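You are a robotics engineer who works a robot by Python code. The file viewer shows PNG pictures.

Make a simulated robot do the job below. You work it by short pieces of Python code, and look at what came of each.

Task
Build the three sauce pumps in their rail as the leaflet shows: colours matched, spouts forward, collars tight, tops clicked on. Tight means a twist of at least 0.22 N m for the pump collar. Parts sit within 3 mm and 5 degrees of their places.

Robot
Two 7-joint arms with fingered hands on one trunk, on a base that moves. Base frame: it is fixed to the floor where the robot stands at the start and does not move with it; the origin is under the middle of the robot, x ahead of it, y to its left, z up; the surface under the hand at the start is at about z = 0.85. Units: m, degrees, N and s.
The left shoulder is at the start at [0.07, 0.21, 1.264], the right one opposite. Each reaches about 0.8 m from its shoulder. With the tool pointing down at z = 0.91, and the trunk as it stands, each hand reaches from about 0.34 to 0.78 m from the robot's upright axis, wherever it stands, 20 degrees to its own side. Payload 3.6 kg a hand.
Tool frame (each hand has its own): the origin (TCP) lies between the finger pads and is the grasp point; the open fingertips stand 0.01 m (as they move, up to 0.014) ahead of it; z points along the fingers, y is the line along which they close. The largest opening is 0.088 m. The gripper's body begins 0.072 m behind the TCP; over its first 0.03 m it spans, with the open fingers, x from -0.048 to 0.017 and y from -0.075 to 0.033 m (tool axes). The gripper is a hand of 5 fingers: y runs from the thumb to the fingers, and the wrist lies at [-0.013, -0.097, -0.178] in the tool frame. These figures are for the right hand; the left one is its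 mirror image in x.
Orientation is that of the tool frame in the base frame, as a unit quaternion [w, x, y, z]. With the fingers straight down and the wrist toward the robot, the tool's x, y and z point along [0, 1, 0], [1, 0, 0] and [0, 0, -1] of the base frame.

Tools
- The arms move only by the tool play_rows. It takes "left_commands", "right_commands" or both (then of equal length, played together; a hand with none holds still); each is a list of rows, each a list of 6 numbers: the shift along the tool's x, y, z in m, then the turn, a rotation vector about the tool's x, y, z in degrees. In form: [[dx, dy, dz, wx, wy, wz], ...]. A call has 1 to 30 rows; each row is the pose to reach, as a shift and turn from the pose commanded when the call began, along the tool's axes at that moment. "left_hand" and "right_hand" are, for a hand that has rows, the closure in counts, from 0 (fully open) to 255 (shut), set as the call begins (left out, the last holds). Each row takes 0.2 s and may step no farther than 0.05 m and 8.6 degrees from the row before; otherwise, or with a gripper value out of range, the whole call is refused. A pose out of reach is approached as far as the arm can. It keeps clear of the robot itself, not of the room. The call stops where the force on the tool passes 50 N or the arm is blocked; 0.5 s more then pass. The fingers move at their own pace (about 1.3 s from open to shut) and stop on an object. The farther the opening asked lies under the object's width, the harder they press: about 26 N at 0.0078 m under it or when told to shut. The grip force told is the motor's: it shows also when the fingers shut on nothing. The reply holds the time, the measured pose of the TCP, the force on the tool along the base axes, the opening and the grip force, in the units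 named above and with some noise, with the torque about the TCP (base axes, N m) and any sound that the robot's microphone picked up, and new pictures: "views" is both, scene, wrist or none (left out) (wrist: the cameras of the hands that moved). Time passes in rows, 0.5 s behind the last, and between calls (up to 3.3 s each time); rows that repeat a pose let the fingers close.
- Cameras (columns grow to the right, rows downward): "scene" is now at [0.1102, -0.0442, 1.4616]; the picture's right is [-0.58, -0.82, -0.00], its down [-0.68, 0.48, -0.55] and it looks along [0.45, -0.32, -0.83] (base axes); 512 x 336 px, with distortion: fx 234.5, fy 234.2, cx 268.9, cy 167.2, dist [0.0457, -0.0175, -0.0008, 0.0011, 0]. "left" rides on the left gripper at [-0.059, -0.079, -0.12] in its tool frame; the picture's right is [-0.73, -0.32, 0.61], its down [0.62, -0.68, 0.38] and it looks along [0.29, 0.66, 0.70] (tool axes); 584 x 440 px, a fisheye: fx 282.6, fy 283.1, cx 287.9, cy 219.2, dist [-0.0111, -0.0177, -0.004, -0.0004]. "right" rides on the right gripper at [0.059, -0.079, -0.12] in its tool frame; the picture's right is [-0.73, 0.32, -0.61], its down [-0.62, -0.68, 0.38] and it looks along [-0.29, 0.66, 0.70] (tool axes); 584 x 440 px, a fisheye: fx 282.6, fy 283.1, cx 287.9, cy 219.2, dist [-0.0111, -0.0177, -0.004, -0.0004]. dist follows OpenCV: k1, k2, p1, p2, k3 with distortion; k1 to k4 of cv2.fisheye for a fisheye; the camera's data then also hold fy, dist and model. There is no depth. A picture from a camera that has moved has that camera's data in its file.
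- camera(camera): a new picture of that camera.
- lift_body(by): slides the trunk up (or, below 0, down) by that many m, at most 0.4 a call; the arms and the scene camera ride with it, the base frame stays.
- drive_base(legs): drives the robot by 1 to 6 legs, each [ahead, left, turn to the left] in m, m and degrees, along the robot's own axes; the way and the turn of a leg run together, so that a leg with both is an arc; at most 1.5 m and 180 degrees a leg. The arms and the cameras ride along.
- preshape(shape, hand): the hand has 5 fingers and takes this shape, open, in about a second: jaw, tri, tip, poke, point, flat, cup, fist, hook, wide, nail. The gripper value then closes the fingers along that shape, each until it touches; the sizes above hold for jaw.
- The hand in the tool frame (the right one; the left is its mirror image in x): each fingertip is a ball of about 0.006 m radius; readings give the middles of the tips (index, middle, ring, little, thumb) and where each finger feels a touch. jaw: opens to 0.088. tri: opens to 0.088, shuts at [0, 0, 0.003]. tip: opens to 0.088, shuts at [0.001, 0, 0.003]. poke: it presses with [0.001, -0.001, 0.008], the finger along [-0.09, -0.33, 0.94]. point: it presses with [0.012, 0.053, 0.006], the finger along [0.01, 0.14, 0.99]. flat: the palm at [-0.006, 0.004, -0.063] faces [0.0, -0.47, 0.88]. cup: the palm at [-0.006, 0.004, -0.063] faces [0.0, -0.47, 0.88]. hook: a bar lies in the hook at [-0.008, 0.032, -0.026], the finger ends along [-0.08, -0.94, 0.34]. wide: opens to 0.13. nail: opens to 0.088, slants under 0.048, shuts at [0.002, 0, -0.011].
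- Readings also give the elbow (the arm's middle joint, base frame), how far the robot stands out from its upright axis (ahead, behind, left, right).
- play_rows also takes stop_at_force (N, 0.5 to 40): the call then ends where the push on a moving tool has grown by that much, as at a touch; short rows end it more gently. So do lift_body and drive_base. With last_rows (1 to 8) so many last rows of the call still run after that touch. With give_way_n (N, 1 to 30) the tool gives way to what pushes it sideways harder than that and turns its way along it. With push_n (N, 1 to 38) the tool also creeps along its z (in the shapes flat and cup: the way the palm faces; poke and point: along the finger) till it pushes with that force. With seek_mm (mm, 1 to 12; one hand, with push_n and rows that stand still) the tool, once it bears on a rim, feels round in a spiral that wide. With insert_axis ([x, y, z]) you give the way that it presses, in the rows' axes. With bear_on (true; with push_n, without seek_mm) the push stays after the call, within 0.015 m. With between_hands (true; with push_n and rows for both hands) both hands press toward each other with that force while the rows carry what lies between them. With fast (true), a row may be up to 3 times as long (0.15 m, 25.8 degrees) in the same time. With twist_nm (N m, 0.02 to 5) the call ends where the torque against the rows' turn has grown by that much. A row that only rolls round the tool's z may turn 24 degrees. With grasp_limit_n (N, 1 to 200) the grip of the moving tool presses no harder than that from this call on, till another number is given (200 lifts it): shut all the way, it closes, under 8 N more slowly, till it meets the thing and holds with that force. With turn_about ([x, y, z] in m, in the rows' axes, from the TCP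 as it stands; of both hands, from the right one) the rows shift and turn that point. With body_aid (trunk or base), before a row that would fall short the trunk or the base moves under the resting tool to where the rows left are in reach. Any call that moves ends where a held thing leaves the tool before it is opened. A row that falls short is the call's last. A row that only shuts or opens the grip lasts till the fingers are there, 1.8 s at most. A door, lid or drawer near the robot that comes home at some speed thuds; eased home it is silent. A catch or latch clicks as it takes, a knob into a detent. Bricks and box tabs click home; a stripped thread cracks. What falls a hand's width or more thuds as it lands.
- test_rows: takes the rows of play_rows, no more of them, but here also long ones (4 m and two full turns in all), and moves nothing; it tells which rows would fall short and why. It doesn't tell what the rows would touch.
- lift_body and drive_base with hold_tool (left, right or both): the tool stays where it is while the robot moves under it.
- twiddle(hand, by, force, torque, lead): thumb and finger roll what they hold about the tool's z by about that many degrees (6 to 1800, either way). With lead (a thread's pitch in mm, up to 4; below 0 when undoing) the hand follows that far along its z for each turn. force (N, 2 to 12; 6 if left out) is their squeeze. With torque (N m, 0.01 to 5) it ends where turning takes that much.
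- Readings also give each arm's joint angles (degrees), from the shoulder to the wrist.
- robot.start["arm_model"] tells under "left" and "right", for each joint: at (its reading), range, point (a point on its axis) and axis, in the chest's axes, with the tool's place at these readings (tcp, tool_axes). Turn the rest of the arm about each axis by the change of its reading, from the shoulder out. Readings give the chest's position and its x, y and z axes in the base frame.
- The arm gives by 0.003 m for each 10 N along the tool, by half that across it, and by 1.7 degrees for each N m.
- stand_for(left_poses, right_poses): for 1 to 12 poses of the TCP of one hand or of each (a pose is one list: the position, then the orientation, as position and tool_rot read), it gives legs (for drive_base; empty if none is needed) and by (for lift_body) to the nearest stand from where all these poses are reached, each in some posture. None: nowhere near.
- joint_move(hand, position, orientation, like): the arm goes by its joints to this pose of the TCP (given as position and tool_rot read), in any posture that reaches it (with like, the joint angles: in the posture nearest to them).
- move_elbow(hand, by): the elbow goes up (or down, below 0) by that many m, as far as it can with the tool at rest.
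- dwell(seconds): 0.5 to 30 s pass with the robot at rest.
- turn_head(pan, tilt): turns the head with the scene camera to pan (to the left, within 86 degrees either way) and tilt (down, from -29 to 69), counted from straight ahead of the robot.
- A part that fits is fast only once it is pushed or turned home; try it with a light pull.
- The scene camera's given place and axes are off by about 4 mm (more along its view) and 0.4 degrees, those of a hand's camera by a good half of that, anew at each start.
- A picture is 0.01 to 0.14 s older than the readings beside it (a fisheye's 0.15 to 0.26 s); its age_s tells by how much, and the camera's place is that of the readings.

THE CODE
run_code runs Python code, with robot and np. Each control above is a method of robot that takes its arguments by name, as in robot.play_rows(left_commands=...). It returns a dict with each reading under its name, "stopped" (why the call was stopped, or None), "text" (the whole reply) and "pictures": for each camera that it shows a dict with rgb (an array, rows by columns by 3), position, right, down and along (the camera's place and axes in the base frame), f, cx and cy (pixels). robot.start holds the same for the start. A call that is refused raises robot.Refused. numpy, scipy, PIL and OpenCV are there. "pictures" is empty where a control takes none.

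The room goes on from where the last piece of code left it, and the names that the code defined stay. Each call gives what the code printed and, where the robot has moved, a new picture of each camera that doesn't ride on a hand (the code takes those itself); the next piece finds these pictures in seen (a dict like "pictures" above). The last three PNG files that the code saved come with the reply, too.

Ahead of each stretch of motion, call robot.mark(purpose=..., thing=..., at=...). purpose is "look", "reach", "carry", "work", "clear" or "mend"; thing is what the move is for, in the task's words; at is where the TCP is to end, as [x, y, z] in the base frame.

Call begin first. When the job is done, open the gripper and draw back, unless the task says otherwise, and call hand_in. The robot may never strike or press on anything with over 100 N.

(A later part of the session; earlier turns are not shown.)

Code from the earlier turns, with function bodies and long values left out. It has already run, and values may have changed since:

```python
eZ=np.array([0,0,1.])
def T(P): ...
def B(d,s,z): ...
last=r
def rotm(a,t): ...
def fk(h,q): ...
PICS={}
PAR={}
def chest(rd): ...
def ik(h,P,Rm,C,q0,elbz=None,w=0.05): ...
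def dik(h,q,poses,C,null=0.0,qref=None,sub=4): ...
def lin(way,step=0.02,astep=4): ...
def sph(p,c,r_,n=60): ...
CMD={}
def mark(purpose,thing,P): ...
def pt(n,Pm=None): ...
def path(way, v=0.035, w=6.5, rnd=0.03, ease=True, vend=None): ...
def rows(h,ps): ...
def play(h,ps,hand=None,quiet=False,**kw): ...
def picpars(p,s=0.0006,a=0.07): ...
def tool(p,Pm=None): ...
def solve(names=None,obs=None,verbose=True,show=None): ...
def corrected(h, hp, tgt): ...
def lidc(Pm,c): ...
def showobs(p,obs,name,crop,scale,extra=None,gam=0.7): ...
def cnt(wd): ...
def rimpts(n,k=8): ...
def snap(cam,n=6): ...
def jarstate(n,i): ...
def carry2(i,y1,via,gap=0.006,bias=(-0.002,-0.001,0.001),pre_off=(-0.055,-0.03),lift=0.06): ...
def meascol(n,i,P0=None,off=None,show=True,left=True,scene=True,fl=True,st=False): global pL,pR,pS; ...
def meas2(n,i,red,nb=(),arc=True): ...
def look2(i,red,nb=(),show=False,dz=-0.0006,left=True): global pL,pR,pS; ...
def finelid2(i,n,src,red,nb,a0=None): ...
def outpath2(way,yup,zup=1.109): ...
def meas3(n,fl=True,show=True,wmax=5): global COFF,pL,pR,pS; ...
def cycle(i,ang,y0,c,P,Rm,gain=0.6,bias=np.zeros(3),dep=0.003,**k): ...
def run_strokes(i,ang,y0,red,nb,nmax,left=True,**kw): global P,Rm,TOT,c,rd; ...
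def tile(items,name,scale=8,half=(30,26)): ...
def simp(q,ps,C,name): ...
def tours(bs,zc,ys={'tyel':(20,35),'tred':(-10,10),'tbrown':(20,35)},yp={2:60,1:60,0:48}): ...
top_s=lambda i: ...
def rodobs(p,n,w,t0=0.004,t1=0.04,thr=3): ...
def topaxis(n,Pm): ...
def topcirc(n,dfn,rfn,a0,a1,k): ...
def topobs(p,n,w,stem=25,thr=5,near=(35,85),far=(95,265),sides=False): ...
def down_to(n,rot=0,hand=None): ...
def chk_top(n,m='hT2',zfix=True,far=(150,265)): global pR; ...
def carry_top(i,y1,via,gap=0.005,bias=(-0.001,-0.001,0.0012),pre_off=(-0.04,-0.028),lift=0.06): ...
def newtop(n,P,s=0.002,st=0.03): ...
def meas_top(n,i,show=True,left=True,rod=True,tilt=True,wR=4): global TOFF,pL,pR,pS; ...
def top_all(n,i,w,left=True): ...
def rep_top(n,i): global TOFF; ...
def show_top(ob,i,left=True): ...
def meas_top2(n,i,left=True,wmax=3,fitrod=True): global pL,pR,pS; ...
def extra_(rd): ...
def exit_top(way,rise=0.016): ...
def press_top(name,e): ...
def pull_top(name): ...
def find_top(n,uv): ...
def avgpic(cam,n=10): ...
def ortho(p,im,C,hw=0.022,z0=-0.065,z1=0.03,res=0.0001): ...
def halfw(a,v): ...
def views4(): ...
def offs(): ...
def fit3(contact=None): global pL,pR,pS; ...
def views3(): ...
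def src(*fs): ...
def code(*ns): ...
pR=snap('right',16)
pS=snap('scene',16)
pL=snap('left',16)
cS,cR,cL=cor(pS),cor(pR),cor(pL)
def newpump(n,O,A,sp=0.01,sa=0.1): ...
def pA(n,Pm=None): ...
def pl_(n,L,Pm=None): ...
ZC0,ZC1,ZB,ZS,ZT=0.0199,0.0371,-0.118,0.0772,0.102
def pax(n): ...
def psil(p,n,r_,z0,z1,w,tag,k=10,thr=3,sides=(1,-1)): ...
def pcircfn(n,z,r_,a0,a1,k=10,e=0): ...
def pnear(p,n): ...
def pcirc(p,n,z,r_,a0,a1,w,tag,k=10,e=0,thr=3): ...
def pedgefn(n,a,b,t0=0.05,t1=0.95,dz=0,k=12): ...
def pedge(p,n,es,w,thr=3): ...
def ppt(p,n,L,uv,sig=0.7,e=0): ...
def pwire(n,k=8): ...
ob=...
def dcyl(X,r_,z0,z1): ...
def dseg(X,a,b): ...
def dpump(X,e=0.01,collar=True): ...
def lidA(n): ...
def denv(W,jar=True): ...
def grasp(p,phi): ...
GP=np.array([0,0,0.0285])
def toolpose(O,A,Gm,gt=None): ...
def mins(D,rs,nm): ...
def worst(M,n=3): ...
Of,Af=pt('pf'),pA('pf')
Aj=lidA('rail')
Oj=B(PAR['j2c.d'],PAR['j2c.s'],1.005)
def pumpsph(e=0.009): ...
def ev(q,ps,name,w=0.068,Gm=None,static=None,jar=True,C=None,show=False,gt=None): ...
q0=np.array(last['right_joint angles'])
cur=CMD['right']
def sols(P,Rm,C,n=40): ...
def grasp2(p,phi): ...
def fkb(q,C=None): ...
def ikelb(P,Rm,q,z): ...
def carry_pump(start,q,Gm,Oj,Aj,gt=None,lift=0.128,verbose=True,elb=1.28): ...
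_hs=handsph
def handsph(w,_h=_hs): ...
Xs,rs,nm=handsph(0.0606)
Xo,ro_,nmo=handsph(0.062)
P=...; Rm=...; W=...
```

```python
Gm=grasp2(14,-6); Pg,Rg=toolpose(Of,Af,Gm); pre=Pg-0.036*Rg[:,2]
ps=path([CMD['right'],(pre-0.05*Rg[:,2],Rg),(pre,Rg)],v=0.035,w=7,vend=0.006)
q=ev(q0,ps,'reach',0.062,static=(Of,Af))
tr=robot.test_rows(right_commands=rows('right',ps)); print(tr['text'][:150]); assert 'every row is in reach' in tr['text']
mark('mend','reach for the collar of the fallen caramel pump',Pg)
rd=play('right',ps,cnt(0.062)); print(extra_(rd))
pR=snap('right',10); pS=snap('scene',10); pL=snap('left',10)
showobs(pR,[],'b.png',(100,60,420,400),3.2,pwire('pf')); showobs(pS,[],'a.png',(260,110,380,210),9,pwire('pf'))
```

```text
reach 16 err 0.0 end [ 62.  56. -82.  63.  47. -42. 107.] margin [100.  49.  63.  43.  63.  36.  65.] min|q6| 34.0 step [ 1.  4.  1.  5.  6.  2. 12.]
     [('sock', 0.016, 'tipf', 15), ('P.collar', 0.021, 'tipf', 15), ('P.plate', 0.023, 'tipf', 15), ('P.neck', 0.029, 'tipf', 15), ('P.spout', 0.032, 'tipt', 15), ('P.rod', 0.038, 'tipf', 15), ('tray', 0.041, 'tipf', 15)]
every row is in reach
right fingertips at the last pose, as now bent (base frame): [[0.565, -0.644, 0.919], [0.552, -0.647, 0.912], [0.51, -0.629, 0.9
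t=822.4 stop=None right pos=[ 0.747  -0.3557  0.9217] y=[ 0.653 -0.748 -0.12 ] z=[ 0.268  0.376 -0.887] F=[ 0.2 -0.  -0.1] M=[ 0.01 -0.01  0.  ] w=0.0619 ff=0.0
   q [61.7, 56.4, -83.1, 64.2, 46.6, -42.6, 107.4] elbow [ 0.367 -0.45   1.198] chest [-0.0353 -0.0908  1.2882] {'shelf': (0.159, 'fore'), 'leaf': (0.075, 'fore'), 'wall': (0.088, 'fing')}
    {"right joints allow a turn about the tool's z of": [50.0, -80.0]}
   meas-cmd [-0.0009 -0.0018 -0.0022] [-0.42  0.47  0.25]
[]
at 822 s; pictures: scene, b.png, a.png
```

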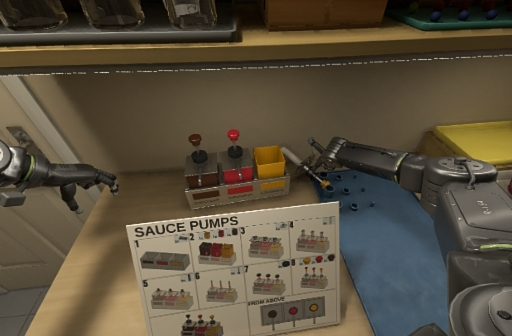

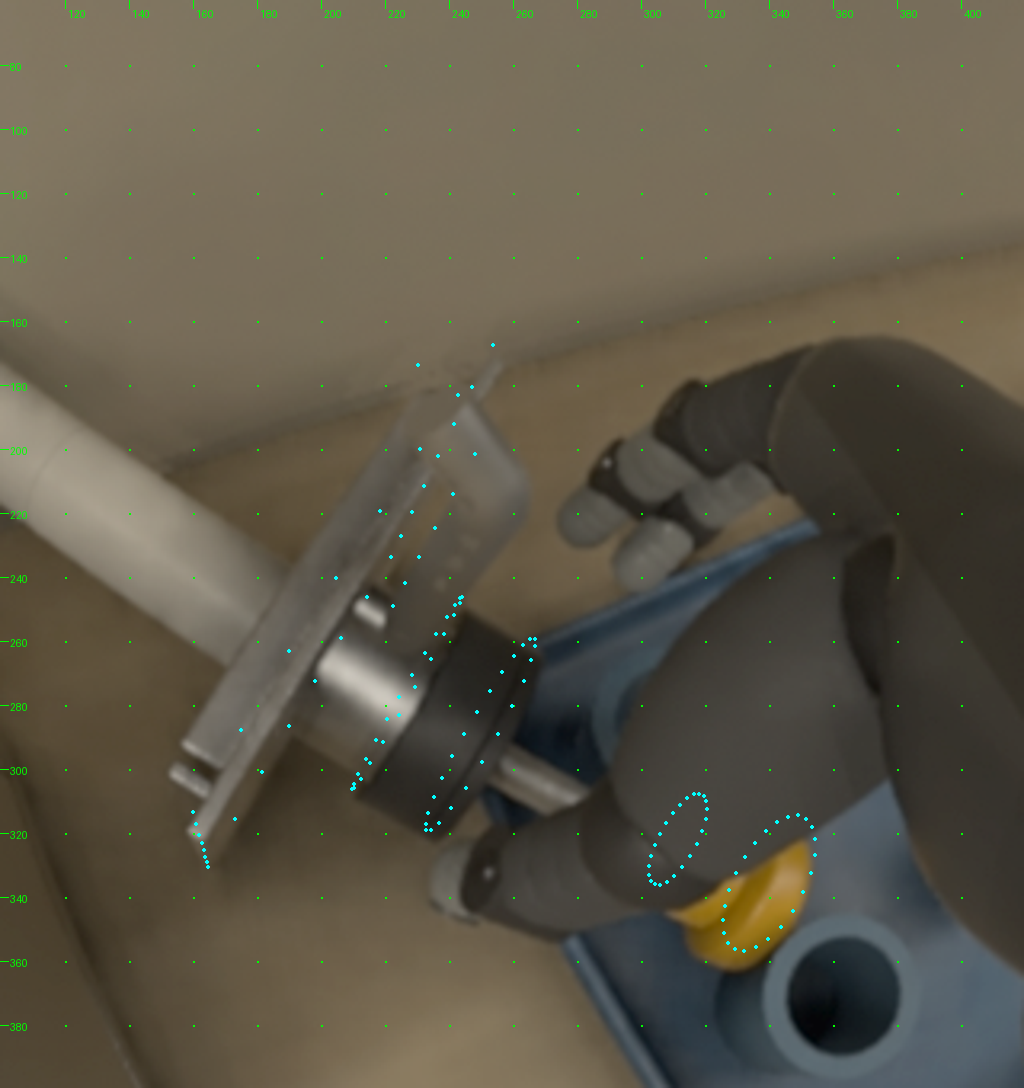

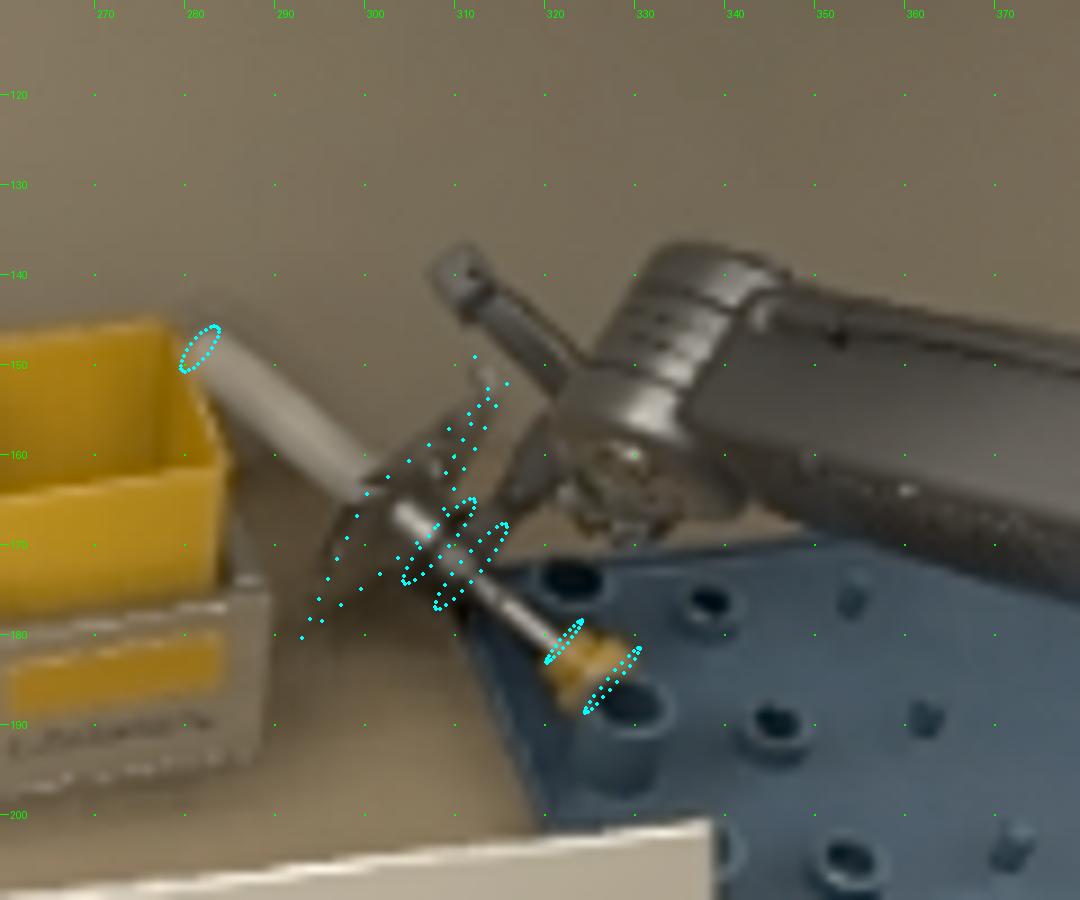

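```python
pRold=PICS['R_512'] if 'R_512' in PICS else None; print(type(PICS), pRold is not None)
old=[o for o in ob if False]
def fitpf(n,p,ws=(6,3,2),extra=[],verbose=True,plate=True):
    for w in ws:
        ob=psil(p,n,0.0229,0.0215,0.0355,w,'col',6)+psil(p,n,0.0124,-0.085,-0.03,w,'cy',12)+psil(p,n,0.018,0.004,0.017,min(w,3),'nk',5)+pcirc(p,n,ZC0,0.0229,-45,45,min(w,3),'c0',10)+pcirc(p,n,ZC1,0.0229,-60,60,min(w,3),'c1',10)
        if plate: ob+=pedge(p,n,[('FL','FR',0.7,0.97,-0.002)],min(w,3))
        sd=solve([n+'.'+k for k in('d','s','z','wx','wy','wz')]+picpars(p),ob+extra,verbose=verbose and w==ws[-1])
    return ob
ns=newpump('pg',pt('pf'),pA('pf'),0.002,0.015); PAR['pg.e']=0.007
con=[(None,lambda Pm,c=c:pl_('pg',lidc(Pm,c),Pm)[0,2]-0.8505,None,None,0.001,'tab') for c in('BL','BR')]
ob=fitpf('pg',pR,extra=con,plate=False)
P,Rm=tool(pR); cc=pl_('pg',GP)[0]; print('collar',T(cc).round(4),'in tool',(Rm.T@(cc-P)).round(4),'axis in tool',(Rm.T@pA('pg')[:,2]).round(3),'want',(Gm.T@eZ).round(3))
showobs(pR,ob,'b.png',(90,150,380,380),4,pwire('pg'))
```

```text
<class 'dict'> True
R_515:col1=0.62 R_515:col-1=0.55 R_515:cy1=0.27 R_515:cy-1=0.29 R_515:nk1=1.11 R_515:nk-1=0.15 R_515:c0=0.40 R_515:c1=0.93 -:tab=0.00 -:tab=0.00
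pg.d=0.7778(0.5); pg.s=-0.3213(0.5); pg.z=0.8965(0.5); pg.wx=0.0000(3.4); pg.wy=0.0017(8.9); pg.wz=0.0036(11.7)
collar [ 0.7563 -0.3389  0.89  ] in tool [ 0.002  -0.0012  0.0368] axis in tool [-0.973 -0.002 -0.23 ] want [-0.97   0.    -0.242]
at 822 s; pictures: b.png
```

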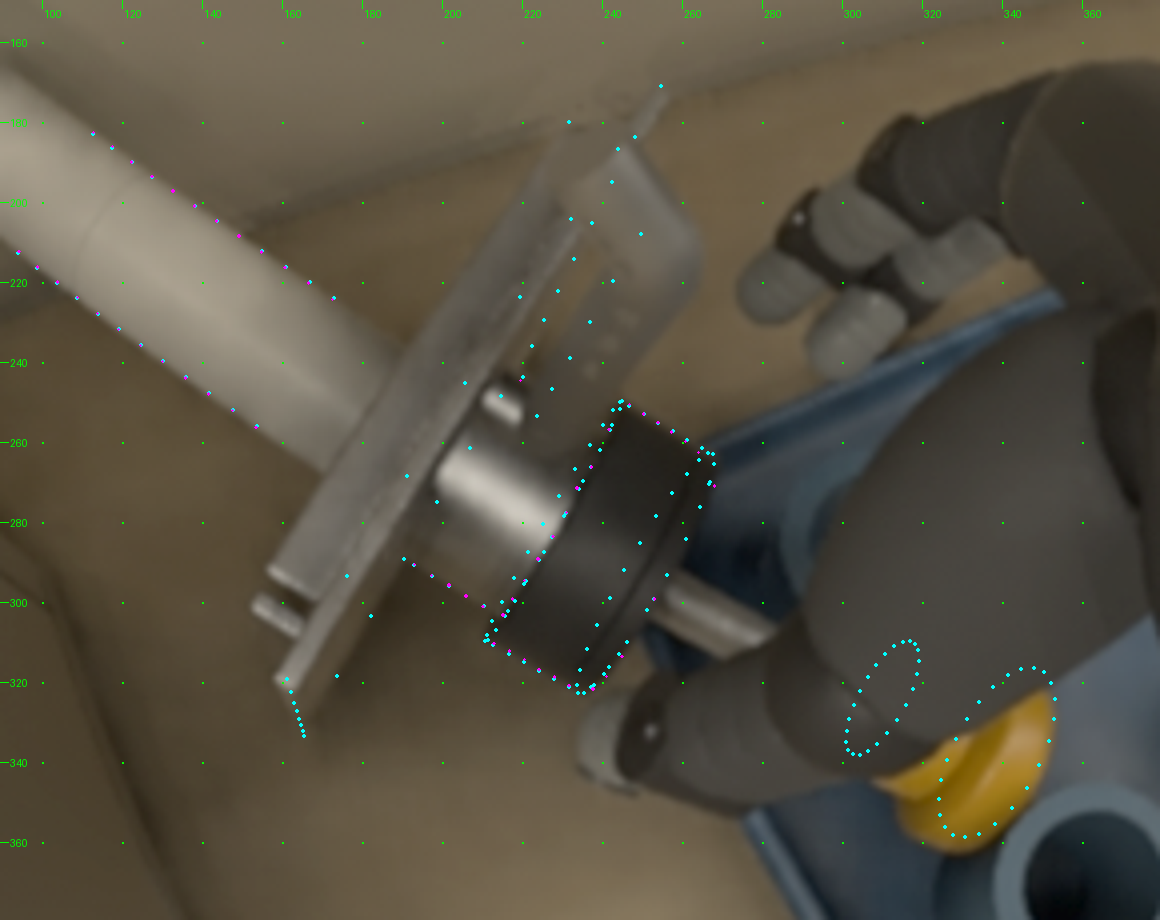

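```python
Of,Af=pt('pg'),pA('pg'); GT=np.array([-0.0001,0,0.002])
P,Rm=tool(pR); tgt=(cc-Rm@GT,Rm); tg=corrected('right',pR,tgt); c=CMD['right']
lat=(tg[0]-c[0])-Rm[:,2]*((tg[0]-c[0])@Rm[:,2])
ps=path([c,(c[0]+lat+0.01*Rm[:,2],c[1]),tg],v=0.007,rnd=0.005,vend=0.003)
ev(np.array(last['right_joint angles']),[(p_+(P-c[0]),Rm) for p_,_ in ps],'in',0.062,static=(Of,Af))
rd=play('right',ps,stop_at_force=4); print(extra_(rd))
pR=snap('right',10); ns=newpump('ph',pt('pg'),pA('pg'),0.0015,0.01); PAR['ph.e']=0.007
for w in(4,2):
    ob=psil(pR,'ph',0.0124,-0.075,-0.03,w,'cy',12)+psil(pR,'ph',0.0229,0.0215,0.0355,w,'col',6)+pcirc(pR,'ph',ZC0,0.0229,-45,45,min(w,3),'c0',10)
    solve(ns[:6]+picpars(pR),ob,verbose=w<3)
P,Rm=tool(pR); cc=pl_('ph',GP)[0]; print('collar',T(cc).round(4),'in tool',(Rm.T@(cc-P)).round(4),rd['right_fingertips'])
showobs(pR,ob,'b.png',(90,130,380,360),4,pwire('ph'))
```

```text
in 7 err 0.0 end [ 60.  49. -84.  54.  47. -39. 106.] margin [108.  72.  63.  52. 117.  39.  65.] min|q6| 39.0 step [0. 1. 0. 2. 0. 1. 1.]
     [('sock', 0.007, 'ring2', 6), ('P.collar', 0.008, 'tipf', 4), ('tray', 0.009, 'tipf', 6), ('P.neck', 0.013, 'tipf', 5), ('P.plate', 0.014, 'tipf', 6), ('P.spout', 0.018, 'palm', 6), ('P.rod', 0.018, 'ring2', 6)]
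t=824.4 stop=None right pos=[ 0.756  -0.3399  0.8913] y=[ 0.653 -0.748 -0.12 ] z=[ 0.268  0.376 -0.887] F=[ 0.7  0.9 -0.5] M=[-0.    0.01  0.04] w=0.0619 ff=0.1
   q [59.7, 50.2, -82.8, 55.9, 45.8, -39.5, 107.2] elbow [ 0.38  -0.424  1.182] chest [-0.0351 -0.0907  1.2882] {'shelf': (0.173, 'fore'), 'leaf': (0.055, 'fore'), 'wall': (0.079, 'fing')}
    {"right joints allow a turn about the tool's z of": [40.0, -70.0]}
   meas-cmd [-0.0019 -0.0011 -0.0028] [-0.42  0.47  0.25]
[]
R_518:cy1=0.23 R_518:cy-1=0.37 R_518:col1=0.41 R_518:col-1=0.30 R_518:c0=0.45
ph.d=0.7791(0.5); ph.s=-0.3207(0.5); ph.z=0.8952(0.6); ph.wx=-0.0057(3.4); ph.wy=0.0116(7.0); ph.wz=0.0000(10.0)
collar [ 0.7578 -0.3384  0.8884] in tool [0.0011 0.0005 0.0043] [[0.0075, 0.0371, 0.0037], [-0.007, 0.0375, 0.0022], [-0.0217, -0.0058, -0.0464], [-0.0301, -0.006, -0.0523], [0.0005, -0.0387, 0.0023]]
at 824 s; pictures: scene, b.png
```

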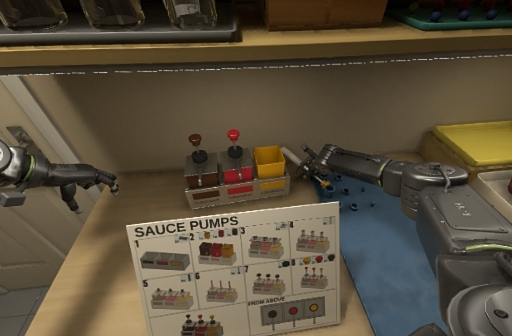

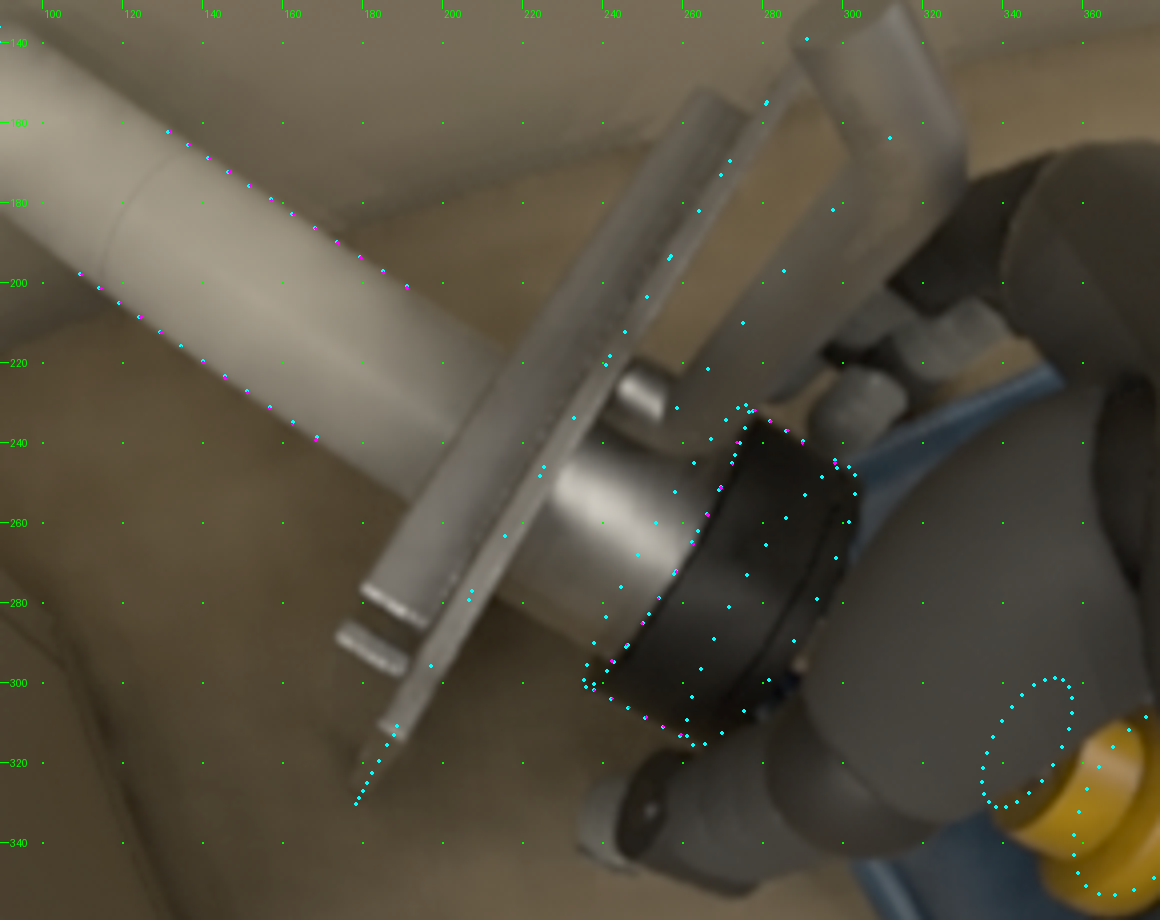

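```python
c=CMD['right']; t1=(c[0]+c[1]@np.array([0.001,0,0.0014]),c[1])
rd=play('right',[t1]*4,255,grasp_limit_n=30); print(extra_(rd),rd['right_fingertips'],rd.get('right_mean force'))
def inhand(n,src_,p=None,ws=(5,3,2),show=True,sp=0.003,sa=0.05,ret=False):
    global pR
    pR=p or snap('right',10); P,Rm=tool(pR); O_,A_=src_
    ns=newpump(n,P+Rm@O_,Rm@A_,sp,sa); PAR[n+'.e']=0.0
    for w in ws:
        ob=psil(pR,n,0.0124,-0.1,-0.03,w,'cy',12)+psil(pR,n,0.0229,0.0215,0.033,min(w,3),'col',6)+pcirc(pR,n,ZC0,0.0229,-45,45,min(w,3),'c0',10)
        solve(ns[:6],ob,verbose=w==ws[-1])
    O_,A_=Rm.T@(pt(n)-P),Rm.T@pA(n); print('collar in tool',(O_+A_@GP).round(4),'axis',A_[:,2].round(3),'back',A_[:,0].round(3))
    if show: showobs(pR,ob,'b.png',(60,100,380,360),3.6,pwire(n))
    return O_,A_
P,Rm=tool(pR); H=inhand('pi',(Rm.T@(pt('ph')-P)-[0.001,0,0.0014],Rm.T@pA('ph')))
```

```text
t=826.5 stop=None right pos=[ 0.757  -0.3398  0.8896] y=[ 0.652 -0.749 -0.116] z=[ 0.271  0.374 -0.887] F=[ 0.6  1.1 -0.4] M=[-0.05  0.02  0.05] w=0.0337 ff=26.5
   q [59.7, 49.8, -82.8, 55.4, 45.7, -39.4, 107.0] elbow [ 0.378 -0.422  1.178] chest [-0.0343 -0.091   1.2873] {'shelf': (0.174, 'fore'), 'leaf': (0.053, 'fore'), 'wall': (0.078, 'fing')}
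    {'left_mean force': [0.02, 0.11, 0.05], 'right_mean force': [0.25, 0.26, 0.07], 'right_touch': [[0.0075, 0.0219, 0.0024], [-0.0083, 0.0214, 0.0019], None, None, [0.0001, -0.0238, -0.001]], "right joints allow a turn about the tool's z of": [40.0, -70.0]}
   meas-cmd [-0.0021 -0.0021 -0.0037] [-0.55  0.26  0.18]
[] [[0.0065, 0.0247, 0.0038], [-0.0081, 0.0248, 0.0032], [-0.0213, -0.0061, -0.0532], [-0.0303, -0.0048, -0.0583], [-0.0012, -0.0265, 0.0028]] [0.25, 0.26, 0.07]
R_519:cy1=0.26 R_519:cy-1=0.36 R_519:col1=0.52 R_519:col-1=0.30 R_519:c0=0.20
pi.d=0.7779(0.3); pi.s=-0.3210(0.2); pi.z=0.8966(0.6); pi.wx=-0.0035(5.1); pi.wy=-0.0333(10.1); pi.wz=0.0001(50.0)
collar in tool [ 0.0002 -0.0003 -0.001 ] axis [-0.968  0.006 -0.251] back [-0.249  0.108  0.962]
at 827 s; pictures: scene, b.png
```

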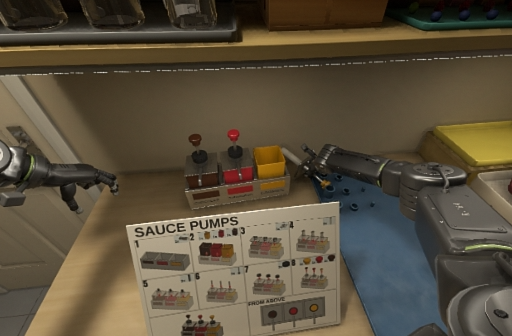

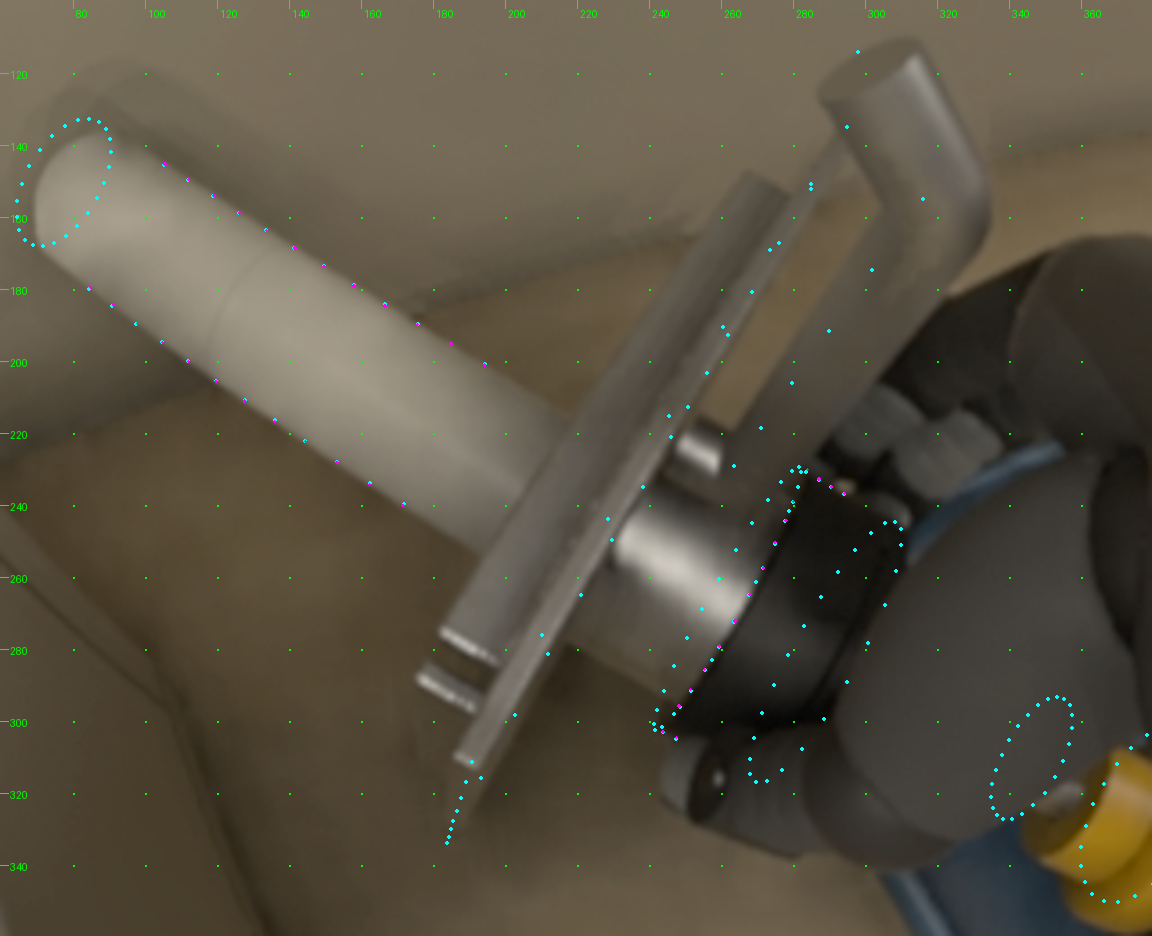

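```python
c=CMD['right']; W1=(c[0]+0.047*eZ+B(-0.004,0.0,0),c[1])
mark('mend','lift the fallen caramel pump',W1[0])
ps=path([c,W1],v=0.009,vend=0.008)+[W1]
rd=play('right',ps,stop_at_force=12); print(extra_(rd),rd['right_fingertips'],rd.get('right_mean force'))
H=inhand('pi',H)
```

```text
t=829.1 stop=None right pos=[ 0.7521 -0.339   0.9382] y=[ 0.65  -0.749 -0.126] z=[ 0.267  0.381 -0.885] F=[ 0.3  0.1 -2.5] M=[-0.05  0.04  0.02] w=0.0332 ff=26.0
   q [64.6, 55.9, -83.8, 65.7, 47.5, -45.7, 107.6] elbow [ 0.373 -0.443  1.204] chest [-0.0343 -0.0918  1.2863] {'shelf': (0.149, 'fore'), 'leaf': (0.074, 'fore'), 'wall': (0.083, 'fing')}
    {'right_touch': [[0.0065, 0.0218, 0.0014], [-0.0056, 0.0219, 0.0024], None, None, [0.0003, -0.0242, -0.0008]], "right joints allow a turn about the tool's z of": [50.0, -90.0]}
   meas-cmd [-0.0029 -0.0012 -0.0021] [-0.04  0.59  0.09]
[] [[0.0068, 0.0251, 0.005], [-0.0062, 0.024, 0.0031], [-0.0209, -0.0038, -0.0553], [-0.0316, -0.005, -0.0606], [-0.0012, -0.0265, 0.0028]] None
R_520:col1=1.02 R_520:col-1=0.11 R_520:c0=0.27
pi.d=0.7715(0.4); pi.s=-0.3179(0.7); pi.z=0.9468(1.1); pi.wx=-0.0545(16.1); pi.wy=-0.1274(27.4); pi.wz=-0.0013(50.0)
collar in tool [ 0.0029 -0.0023 -0.0051] axis [-0.925  0.046 -0.377] back [-0.37   0.11   0.922]
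at 829 s; pictures: scene, b.png
```

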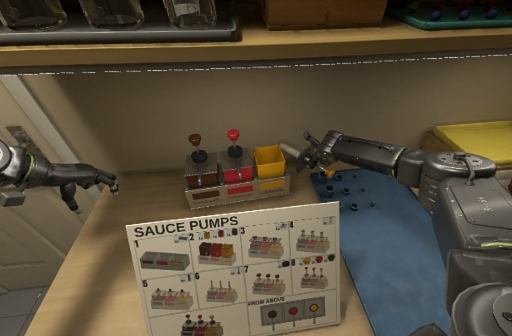

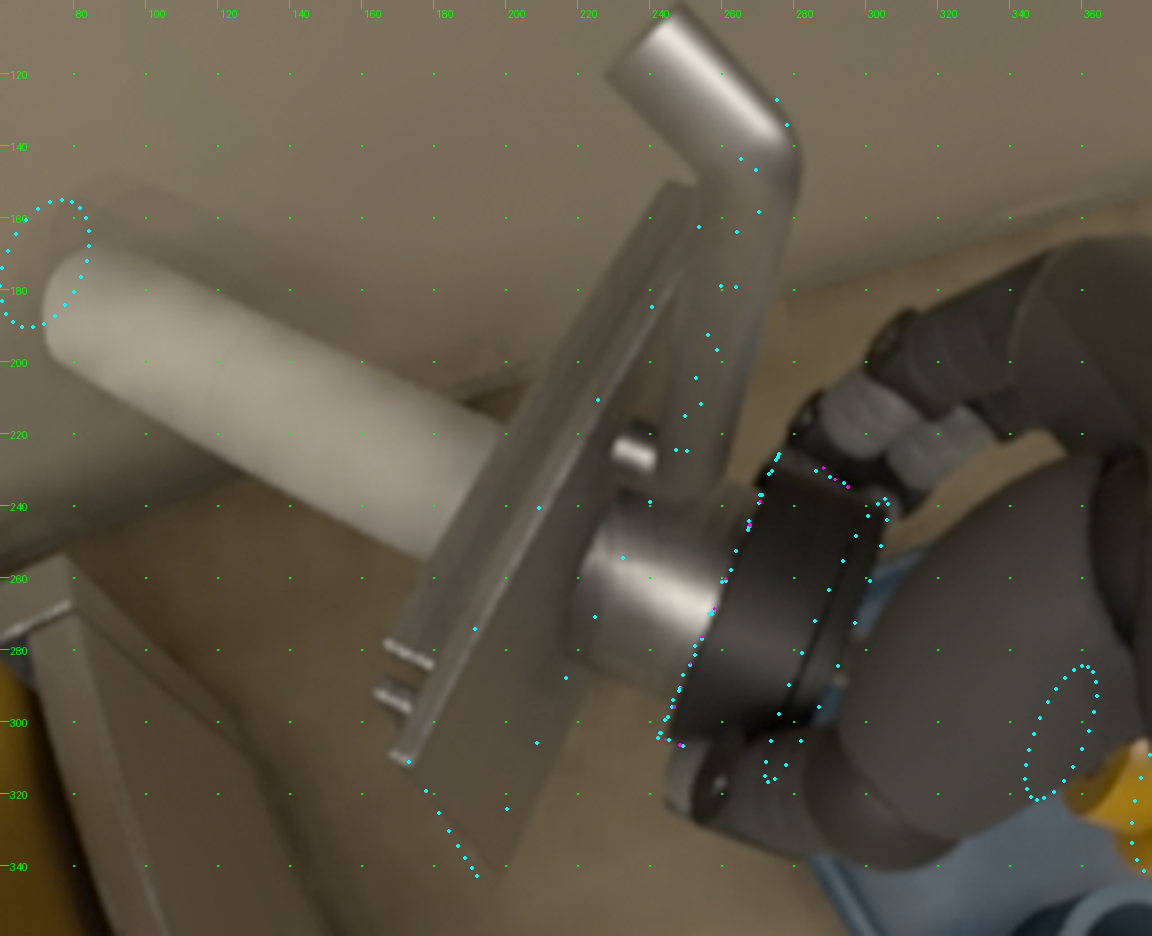

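```python
pR=snap('right',10); pS=snap('scene',10); P,Rm=tool(pR)
A_=rotm(np.array([0,1.,0]),np.radians(-12))@(Rm.T@pA('ph')); A_=A_ if A_[2,2]<-0.3 else rotm(np.array([0,1.,0]),np.radians(12))@(Rm.T@pA('ph'))
ns=newpump('pi',P+Rm@(np.array([0,0,0.0])-A_@GP),Rm@A_,0.004,0.15)
pts=ppt(pR,'pi',(-0.0488,-0.0488,0),(173.5,312),1)+ppt(pR,'pi',(0.0488,-0.0488,0),(198,343),1.5)+ppt(pR,'pi',(0,0,ZB+0.003),(84,185),2.5)
solve(ns[:6],pts)
for w in(5,3,2):
    ob=psil(pR,'pi',0.0124,-0.1,-0.04,w,'cy',12)+psil(pR,'pi',0.018,0.006,0.017,min(w,3),'nk',5,sides=(1,-1))+pcirc(pR,'pi',ZC0,0.0229,-45,45,min(w,3),'c0',10)+pcirc(pR,'pi',ZC1,0.0229,-40,40,min(w,3),'c1',10)+pedge(pR,'pi',[('FL','FR',0.3,0.97,0),('FR','BR',0.1,0.9,0)],min(w,3),2)
    solve(ns[:6],ob+pts[:2],verbose=w==2)
H=(Rm.T@(pt('pi')-P),Rm.T@pA('pi')); print('collar in tool',(H[0]+H[1]@GP).round(4),'axis',H[1][:,2].round(3),'back',H[1][:,0].round(3),'end',T(pl_('pi',(0,0,ZB))[0]).round(4))
showobs(pR,ob,'b.png',(50,90,400,380),3.4,pwire('pi')); showobs(pS,[],'a.png',(260,110,380,210),9,pwire('pi'))
```

```text
R_521:pt=0.01 R_521:pt=0.08 R_521:pt=0.22
pi.d=0.7723(1.1); pi.s=-0.3193(0.7); pi.z=0.9385(2.5); pi.wx=-0.0240(15.2); pi.wy=0.0033(9.4); pi.wz=0.0105(11.1)
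R_521:cy1=0.27 R_521:cy-1=0.14 R_521:nk1=1.52 R_521:nk-1=1.63 R_521:c0=0.76 R_521:c1=1.15 R_521:FLFR=0.49 R_521:FRBR=0.27 R_521:pt=1.84 R_521:pt=0.88
pi.d=0.7719(0.1); pi.s=-0.3189(0.1); pi.z=0.9400(0.4); pi.wx=-0.0240(2.2); pi.wy=0.0190(2.5); pi.wz=0.0172(4.1)
collar in tool [-0.0001 -0.0008 -0.0001] axis [-0.914  0.035 -0.404] back [-0.397  0.132  0.908] end [ 0.8587 -0.2392  0.9465]
at 829 s; pictures: b.png, a.png
```

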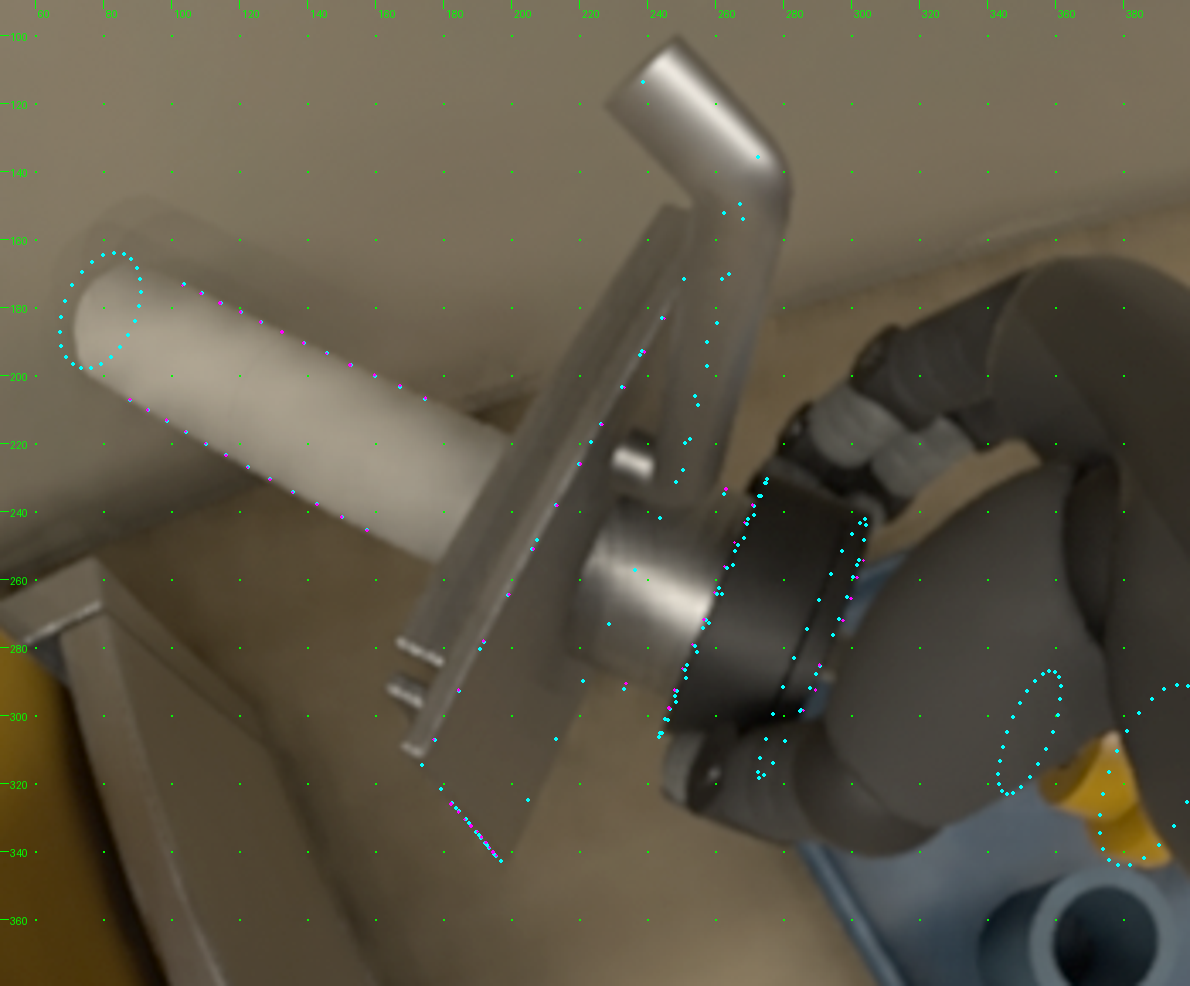

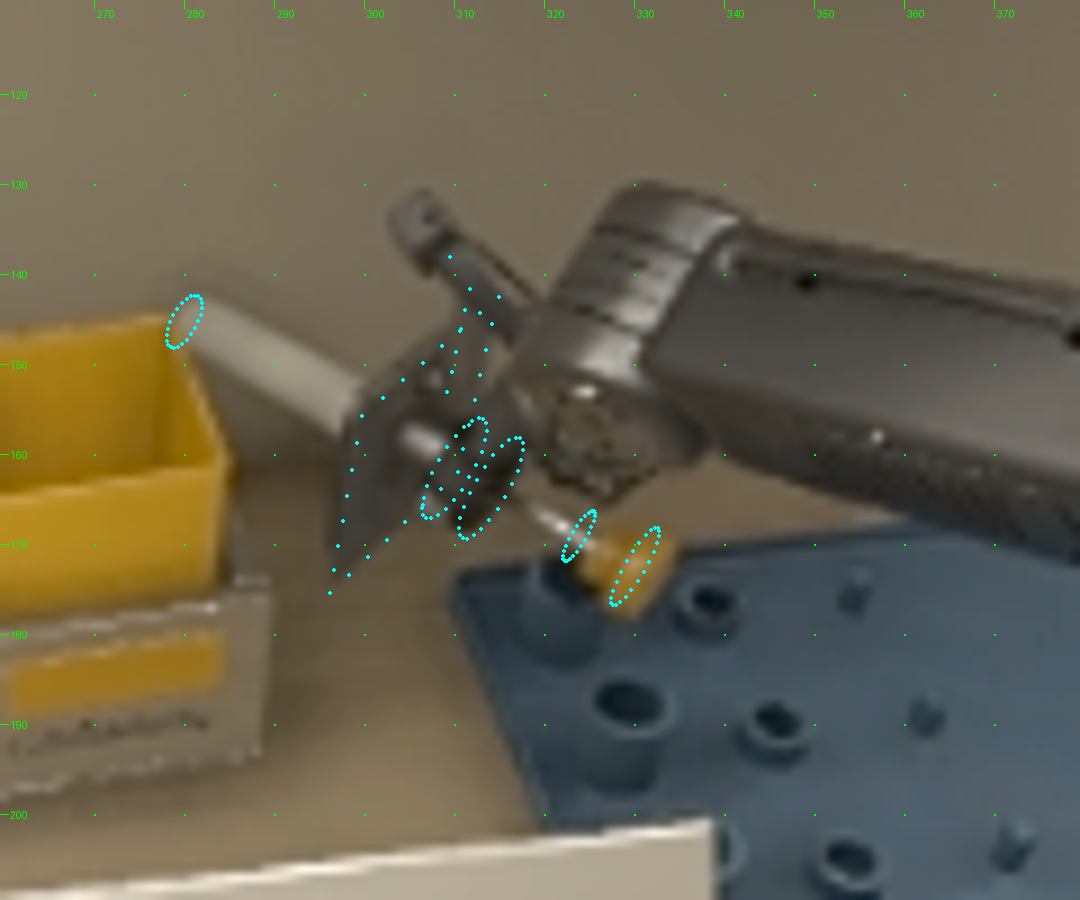

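```python
def carry_pump2(start,q,Gm,gt,lift=0.134,elb=1.28,q_guess=(80,70,-90,98,30,-22,-20.)):
    Pg,Rg=start; Pj,Rj=toolpose(Oj,Aj,Gm,gt); up=Pj+lift*eZ; C=chest(last)
    W2=(B(0.705,-0.385,1.02),Rg); W3=(B(0.715,-0.27,up[2]),Rj)
    qa=dik('right',q,lin([start,W2]),C)[-1][0]; qb=ikelb(*W3,q_guess,elb); print('qa',qa.round(0),'qb',qb.round(0))
    mids=[(W2[0]*(1-t)+W3[0]*t+np.sin(np.pi*t)*B(-0.02,-0.035,0.02),fkb(qa+(qb-qa)*t,C)[1]) for t in np.linspace(0,1,9)[1:-1]]
    return path([start,W2]+mids+[W3,(up,Rj)],v=0.028,w=6.8,vend=0.005),(Pj,Rj)
q=np.array(last['right_joint angles']); gt=H[0]+H[1]@GP
for nm_,Gm in(('as held',H[1].T),('p21',grasp2(21,-7.5))):
  for elb in(1.25,1.28,1.31):
    print('==',nm_,elb); ps,(Pj,Rj)=carry_pump2(CMD['right'],q,Gm,gt,elb=elb)
    q1=ev(q,ps,'carry',0.044,H[1].T,gt=gt); q2=ev(q1,lin([ps[-1],(Pj,Rj)]),'insert',0.044,Gm,jar=False,gt=gt)
```

```text
== as held 1.25
qa [ 69.  73. -82.  87.  51. -53. 106.] qb [ 59.  77. -61. 100.  73. -18. -62.]
carry 33 err 0.0 end [ 75.  63. -76.  95.  48. -22. -36.] margin [91. 65. 63. 44. 85. 29. 64.] min|q6| 15.0 step [1. 5. 2. 6. 8. 2. 9.]
     [('held:wall', 0.016, 'cyl', 0), ('held:jars', 0.018, 'cyl', 29), ('held:rail', 0.029, 'cyl', 0), ('shelf', 0.032, 'wrist', 19), ('held:sock', 0.036, 'top', 0), ('held:tray', 0.037, 'plate', 0), ('sock', 0.042, 'tipf', 0)]
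insert 7 err 0.0 end [ 51.  55. -65.  86.  23. -12. -25.] margin [ 99.  78.  72.  49. 120.  60. 138.] min|q6| 12.0 step [4. 2. 2. 2. 4. 2. 2.]
     [('held:rail', -0.061, 'cyl', 6), ('held:red', 0.01, 'plate', 6), ('held:jars', 0.011, 'plate', 6), ('jars', 0.017, 'tipf', 6), ('leaf', 0.023, 'fore', 6), ('red', 0.029, 'fing', 6), ('held:table', 0.037, 'cyl', 6)]
== as held 1.28
qa [ 69.  73. -82.  87.  51. -53. 106.] qb [ 87.  78. -93. 100.  70. -12. -55.]
carry 33 err 0.0 end [ 75.  63. -77.  95.  48. -22. -36.] margin [91. 65. 63. 44. 88. 29. 64.] min|q6| 15.0 step [1. 5. 2. 6. 8. 2. 8.]
     [('held:wall', 0.016, 'cyl', 0), ('held:jars', 0.018, 'cyl', 29), ('held:rail', 0.029, 'cyl', 0), ('shelf', 0.035, 'wrist', 19), ('held:sock', 0.036, 'top', 0), ('held:tray', 0.037, 'plate', 0), ('sock', 0.042, 'tipf', 0)]
insert 7 err 0.0 end [ 51.  56. -65.  86.  22. -12. -24.] margin [ 98.  79.  71.  49. 120.  61. 139.] min|q6| 12.0 step [4. 2. 2. 2. 4. 2. 2.]
     [('held:rail', -0.061, 'cyl', 6), ('held:red', 0.01, 'plate', 6), ('held:jars', 0.011, 'plate', 6), ('jars', 0.017, 'tipf', 6), ('leaf', 0.023, 'fore', 6), ('red', 0.029, 'fing', 6), ('held:table', 0.037, 'cyl', 6)]
== as held 1.31
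qa [ 69.  73. -82.  87.  51. -53. 106.] qb [ 113.   76. -125.  100.   57.   -6.  -36.]
carry 33 err 0.0 end [ 77.  63. -79.  95.  47. -21. -34.] margin [89. 64. 61. 43. 95. 29. 64.] min|q6| 14.0 step [1. 5. 2. 6. 8. 2. 7.]
     [('held:wall', 0.016, 'cyl', 0), ('held:jars', 0.018, 'cyl', 29), ('held:rail', 0.029, 'cyl', 0), ('held:sock', 0.036, 'top', 0), ('held:tray', 0.037, 'plate', 0), ('shelf', 0.04, 'wrist', 20), ('sock', 0.042, 'tipf', 0)]
insert 7 err 0.0 end [ 52.  56. -66.  86.  21. -11. -22.] margin [ 96.  79.  69.  49. 121.  61. 140.] min|q6| 11.0 step [4. 2. 2. 2. 4. 2. 3.]
     [('held:rail', -0.061, 'cyl', 6), ('held:red', 0.01, 'plate', 6), ('held:jars', 0.011, 'plate', 6), ('jars', 0.017, 'tipf', 6), ('leaf', 0.024, 'fore', 6), ('red', 0.029, 'fing', 6), ('held:table', 0.037, 'cyl', 6)]
== p21 1.25
qa [ 69.  73. -82.  87.  51. -53. 106.] qb [ 59.  77. -62. 101.  65. -17. -58.]
carry 33 err 0.0 end [ 74.  63. -77.  96.  41. -22. -33.] margin [91. 65. 63. 43. 90. 29. 64.] min|q6| 14.0 step [2. 5. 3. 6. 7. 3. 8.]
     [('held:wall', 0.016, 'cyl', 0), ('held:jars', 0.018, 'cyl', 30), ('held:rail', 0.029, 'cyl', 0), ('shelf', 0.036, 'wrist', 18), ('held:sock', 0.036, 'top', 0), ('held:tray', 0.037, 'plate', 0), ('sock', 0.042, 'tipf', 0)]
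insert 7 err 0.0 end [ 49.  55. -63.  86.  15. -12. -22.] margin [ 99.  78.  72.  49. 127.  60. 141.] min|q6| 12.0 step [4. 2. 2. 2. 4. 2. 3.]
     [('held:rail', -0.061, 'cyl', 6), ('held:red', 0.01, 'plate', 6), ('held:jars', 0.011, 'plate', 6), ('jars', 0.016, 'tipf', 6), ('leaf', 0.018, 'fore', 6), ('red', 0.027, 'fing', 6), ('held:table', 0.037, 'cyl', 6)]
== p21 1.28
qa [ 69.  73. -82.  87.  51. -53. 106.] qb [ 87.  78. -95. 101.  58. -11. -46.]
carry 33 err 0.0 end [ 76.  63. -78.  96.  41. -22. -32.] margin [90. 64. 61. 42. 97. 29. 64.] min|q6| 14.0 step [2. 5. 3. 6. 7. 3. 8.]
     [('held:wall', 0.016, 'cyl', 0), ('held:jars', 0.018, 'cyl', 30), ('held:rail', 0.029, 'cyl', 0), ('held:sock', 0.036, 'top', 0), ('held:tray', 0.037, 'plate', 0), ('shelf', 0.039, 'wrist', 19), ('sock', 0.042, 'tipf', 0)]
insert 7 err 0.0 end [ 50.  55. -64.  86.  14. -12. -20.] margin [ 98.  78.  70.  49. 128.  61. 143.] min|q6| 12.0 step [4. 2. 3. 2. 4. 1. 3.]
     [('held:rail', -0.061, 'cyl', 6), ('held:red', 0.01, 'plate', 6), ('held:jars', 0.011, 'plate', 6), ('jars', 0.016, 'tipf', 6), ('leaf', 0.019, 'fore', 6), ('red', 0.027, 'fing', 6), ('held:table', 0.037, 'cyl', 6)]
== p21 1.31
qa [ 69.  73. -82.  87.  51. -53. 106.] qb [ 114.   76. -126.  101.   32.   -6.  -15.]
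carry 33 err 0.0 end [ 79.  63. -84.  96.  38. -20. -28.] margin [ 85.  63.  55.  41. 109.  29.  64.] min|q6| 12.0 step [2. 5. 3. 6. 6. 3. 7.]
     [('held:wall', 0.016, 'cyl', 0), ('held:jars', 0.018, 'cyl', 30), ('held:rail', 0.029, 'cyl', 0), ('held:sock', 0.036, 'top', 0), ('held:tray', 0.037, 'plate', 0), ('sock', 0.042, 'tipf', 0), ('shelf', 0.051, 'wrist', 21)]
insert 7 err 0.0 end [ 51.  56. -67.  86.  10. -12. -15.] margin [ 94.  79.  65.  49. 130.  62. 147.] min|q6| 12.0 step [4. 2. 3. 2. 5. 1. 3.]
     [('held:rail', -0.061, 'cyl', 6), ('held:red', 0.01, 'plate', 6), ('held:jars', 0.011, 'plate', 6), ('jars', 0.016, 'tipf', 6), ('leaf', 0.02, 'fore', 6), ('red', 0.027, 'fing', 6), ('held:table', 0.037, 'cyl', 6)]
at 829 s; pictures: none, as the robot has not moved
```

```python
Gm=H[1].T
Pg,Rg=CMD['right']; Pj,Rj=toolpose(Oj,Aj,Gm,gt); up=Pj+0.135*eZ; C=chest(last)
W2=(B(0.708,-0.383,1.015),Rg); W3=(B(0.715,-0.27,up[2]),Rj)
qa=dik('right',q,lin([CMD['right'],W2]),C)[-1][0]; qb=ikelb(*W3,(80,70,-90,98,50,-18,-40.),1.27)
mids=[(W2[0]*(1-t)+W3[0]*t+np.sin(np.pi*t)*B(-0.02,-0.035,0.015),fkb(qa+(qb-qa)*t,C)[1]) for t in np.linspace(0,1,9)[1:-1]]
ps=path([CMD['right'],W2]+mids+[W3,(up,Rj)],v=0.03,w=7.6,vend=0.005)
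ev(q,ps,'carry',0.044,Gm,gt=gt); assert len(ps)<=30
tr=robot.test_rows(right_commands=rows('right',ps)); print(tr['text'][:100]); assert 'every row is in reach' in tr['text']
mark('mend','carry the caramel pump upright back to its jar',up)
rd=play('right',ps); print(extra_(rd),rd['right_fingertips'])
pR=snap('right',10); pS=snap('scene',10); pL=snap('left',10); P,Rm=tool(pR); newpump('pj',P+Rm@H[0],Rm@H[1])
W=np.vstack([pwire('pj'),rimpts('j2c',5)])
showobs(pR,[],'b.png',(0,40,440,440),2.6,W); showobs(pS,[],'a.png',(210,70,330,205),7,W); showobs(pL,[],'c.png',(200,0,360,100),6,W)
```

```text
carry 30 err 0.0 end [ 76.  63. -77.  95.  48. -22. -36.] margin [91. 65. 63. 44. 87. 29. 64.] min|q6| 15.0 step [1. 5. 2. 6. 9. 3. 9.]
     [('held:wall', 0.016, 'cyl', 0), ('held:jars', 0.019, 'cyl', 27), ('held:rail', 0.029, 'cyl', 0), ('held:sock', 0.036, 'top', 0), ('held:tray', 0.037, 'plate', 0), ('shelf', 0.038, 'wrist', 19), ('sock', 0.043, 'tipf', 0)]
every row is in reach
right fingertips at the last pose, as now bent (base frame): [[0.626, -0.431, 
t=836.4 stop=None right pos=[ 0.7413 -0.178   1.1664] y=[0.061 0.998 0.036] z=[ 0.909 -0.04  -0.414] F=[-0.1 -0.4 -2.7] M=[ 0.02 -0.04  0.  ] w=0.0324 ff=26.0
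   q [75.8, 62.9, -77.5, 95.6, 48.3, -22.5, -35.8] elbow [ 0.365 -0.471  1.252] chest [-0.0345 -0.0902  1.2856] {'shelf': (0.052, 'wrist'), 'leaf': (0.105, 'fore'), 'wall': (0.113, 'fing')}
    {'right_touch': [[0.0085, 0.0219, 0.0019], [-0.0068, 0.0197, 0.002], None, None, [0.0009, -0.0242, -0.0019]], "right joints allow a turn about the tool's z of": [100.0, -170.0]}
   meas-cmd [-0.0007 -0.001  -0.002 ] [0.12 0.62 0.04]
[] [[0.0083, 0.024, 0.0026], [-0.0072, 0.0229, 0.0027], [-0.0209, -0.0038, -0.0553], [-0.0316, -0.005, -0.0606], [0.0002, -0.0261, 0.0018]]
at 837 s; pictures: scene, b.png, a.png, c.png
```

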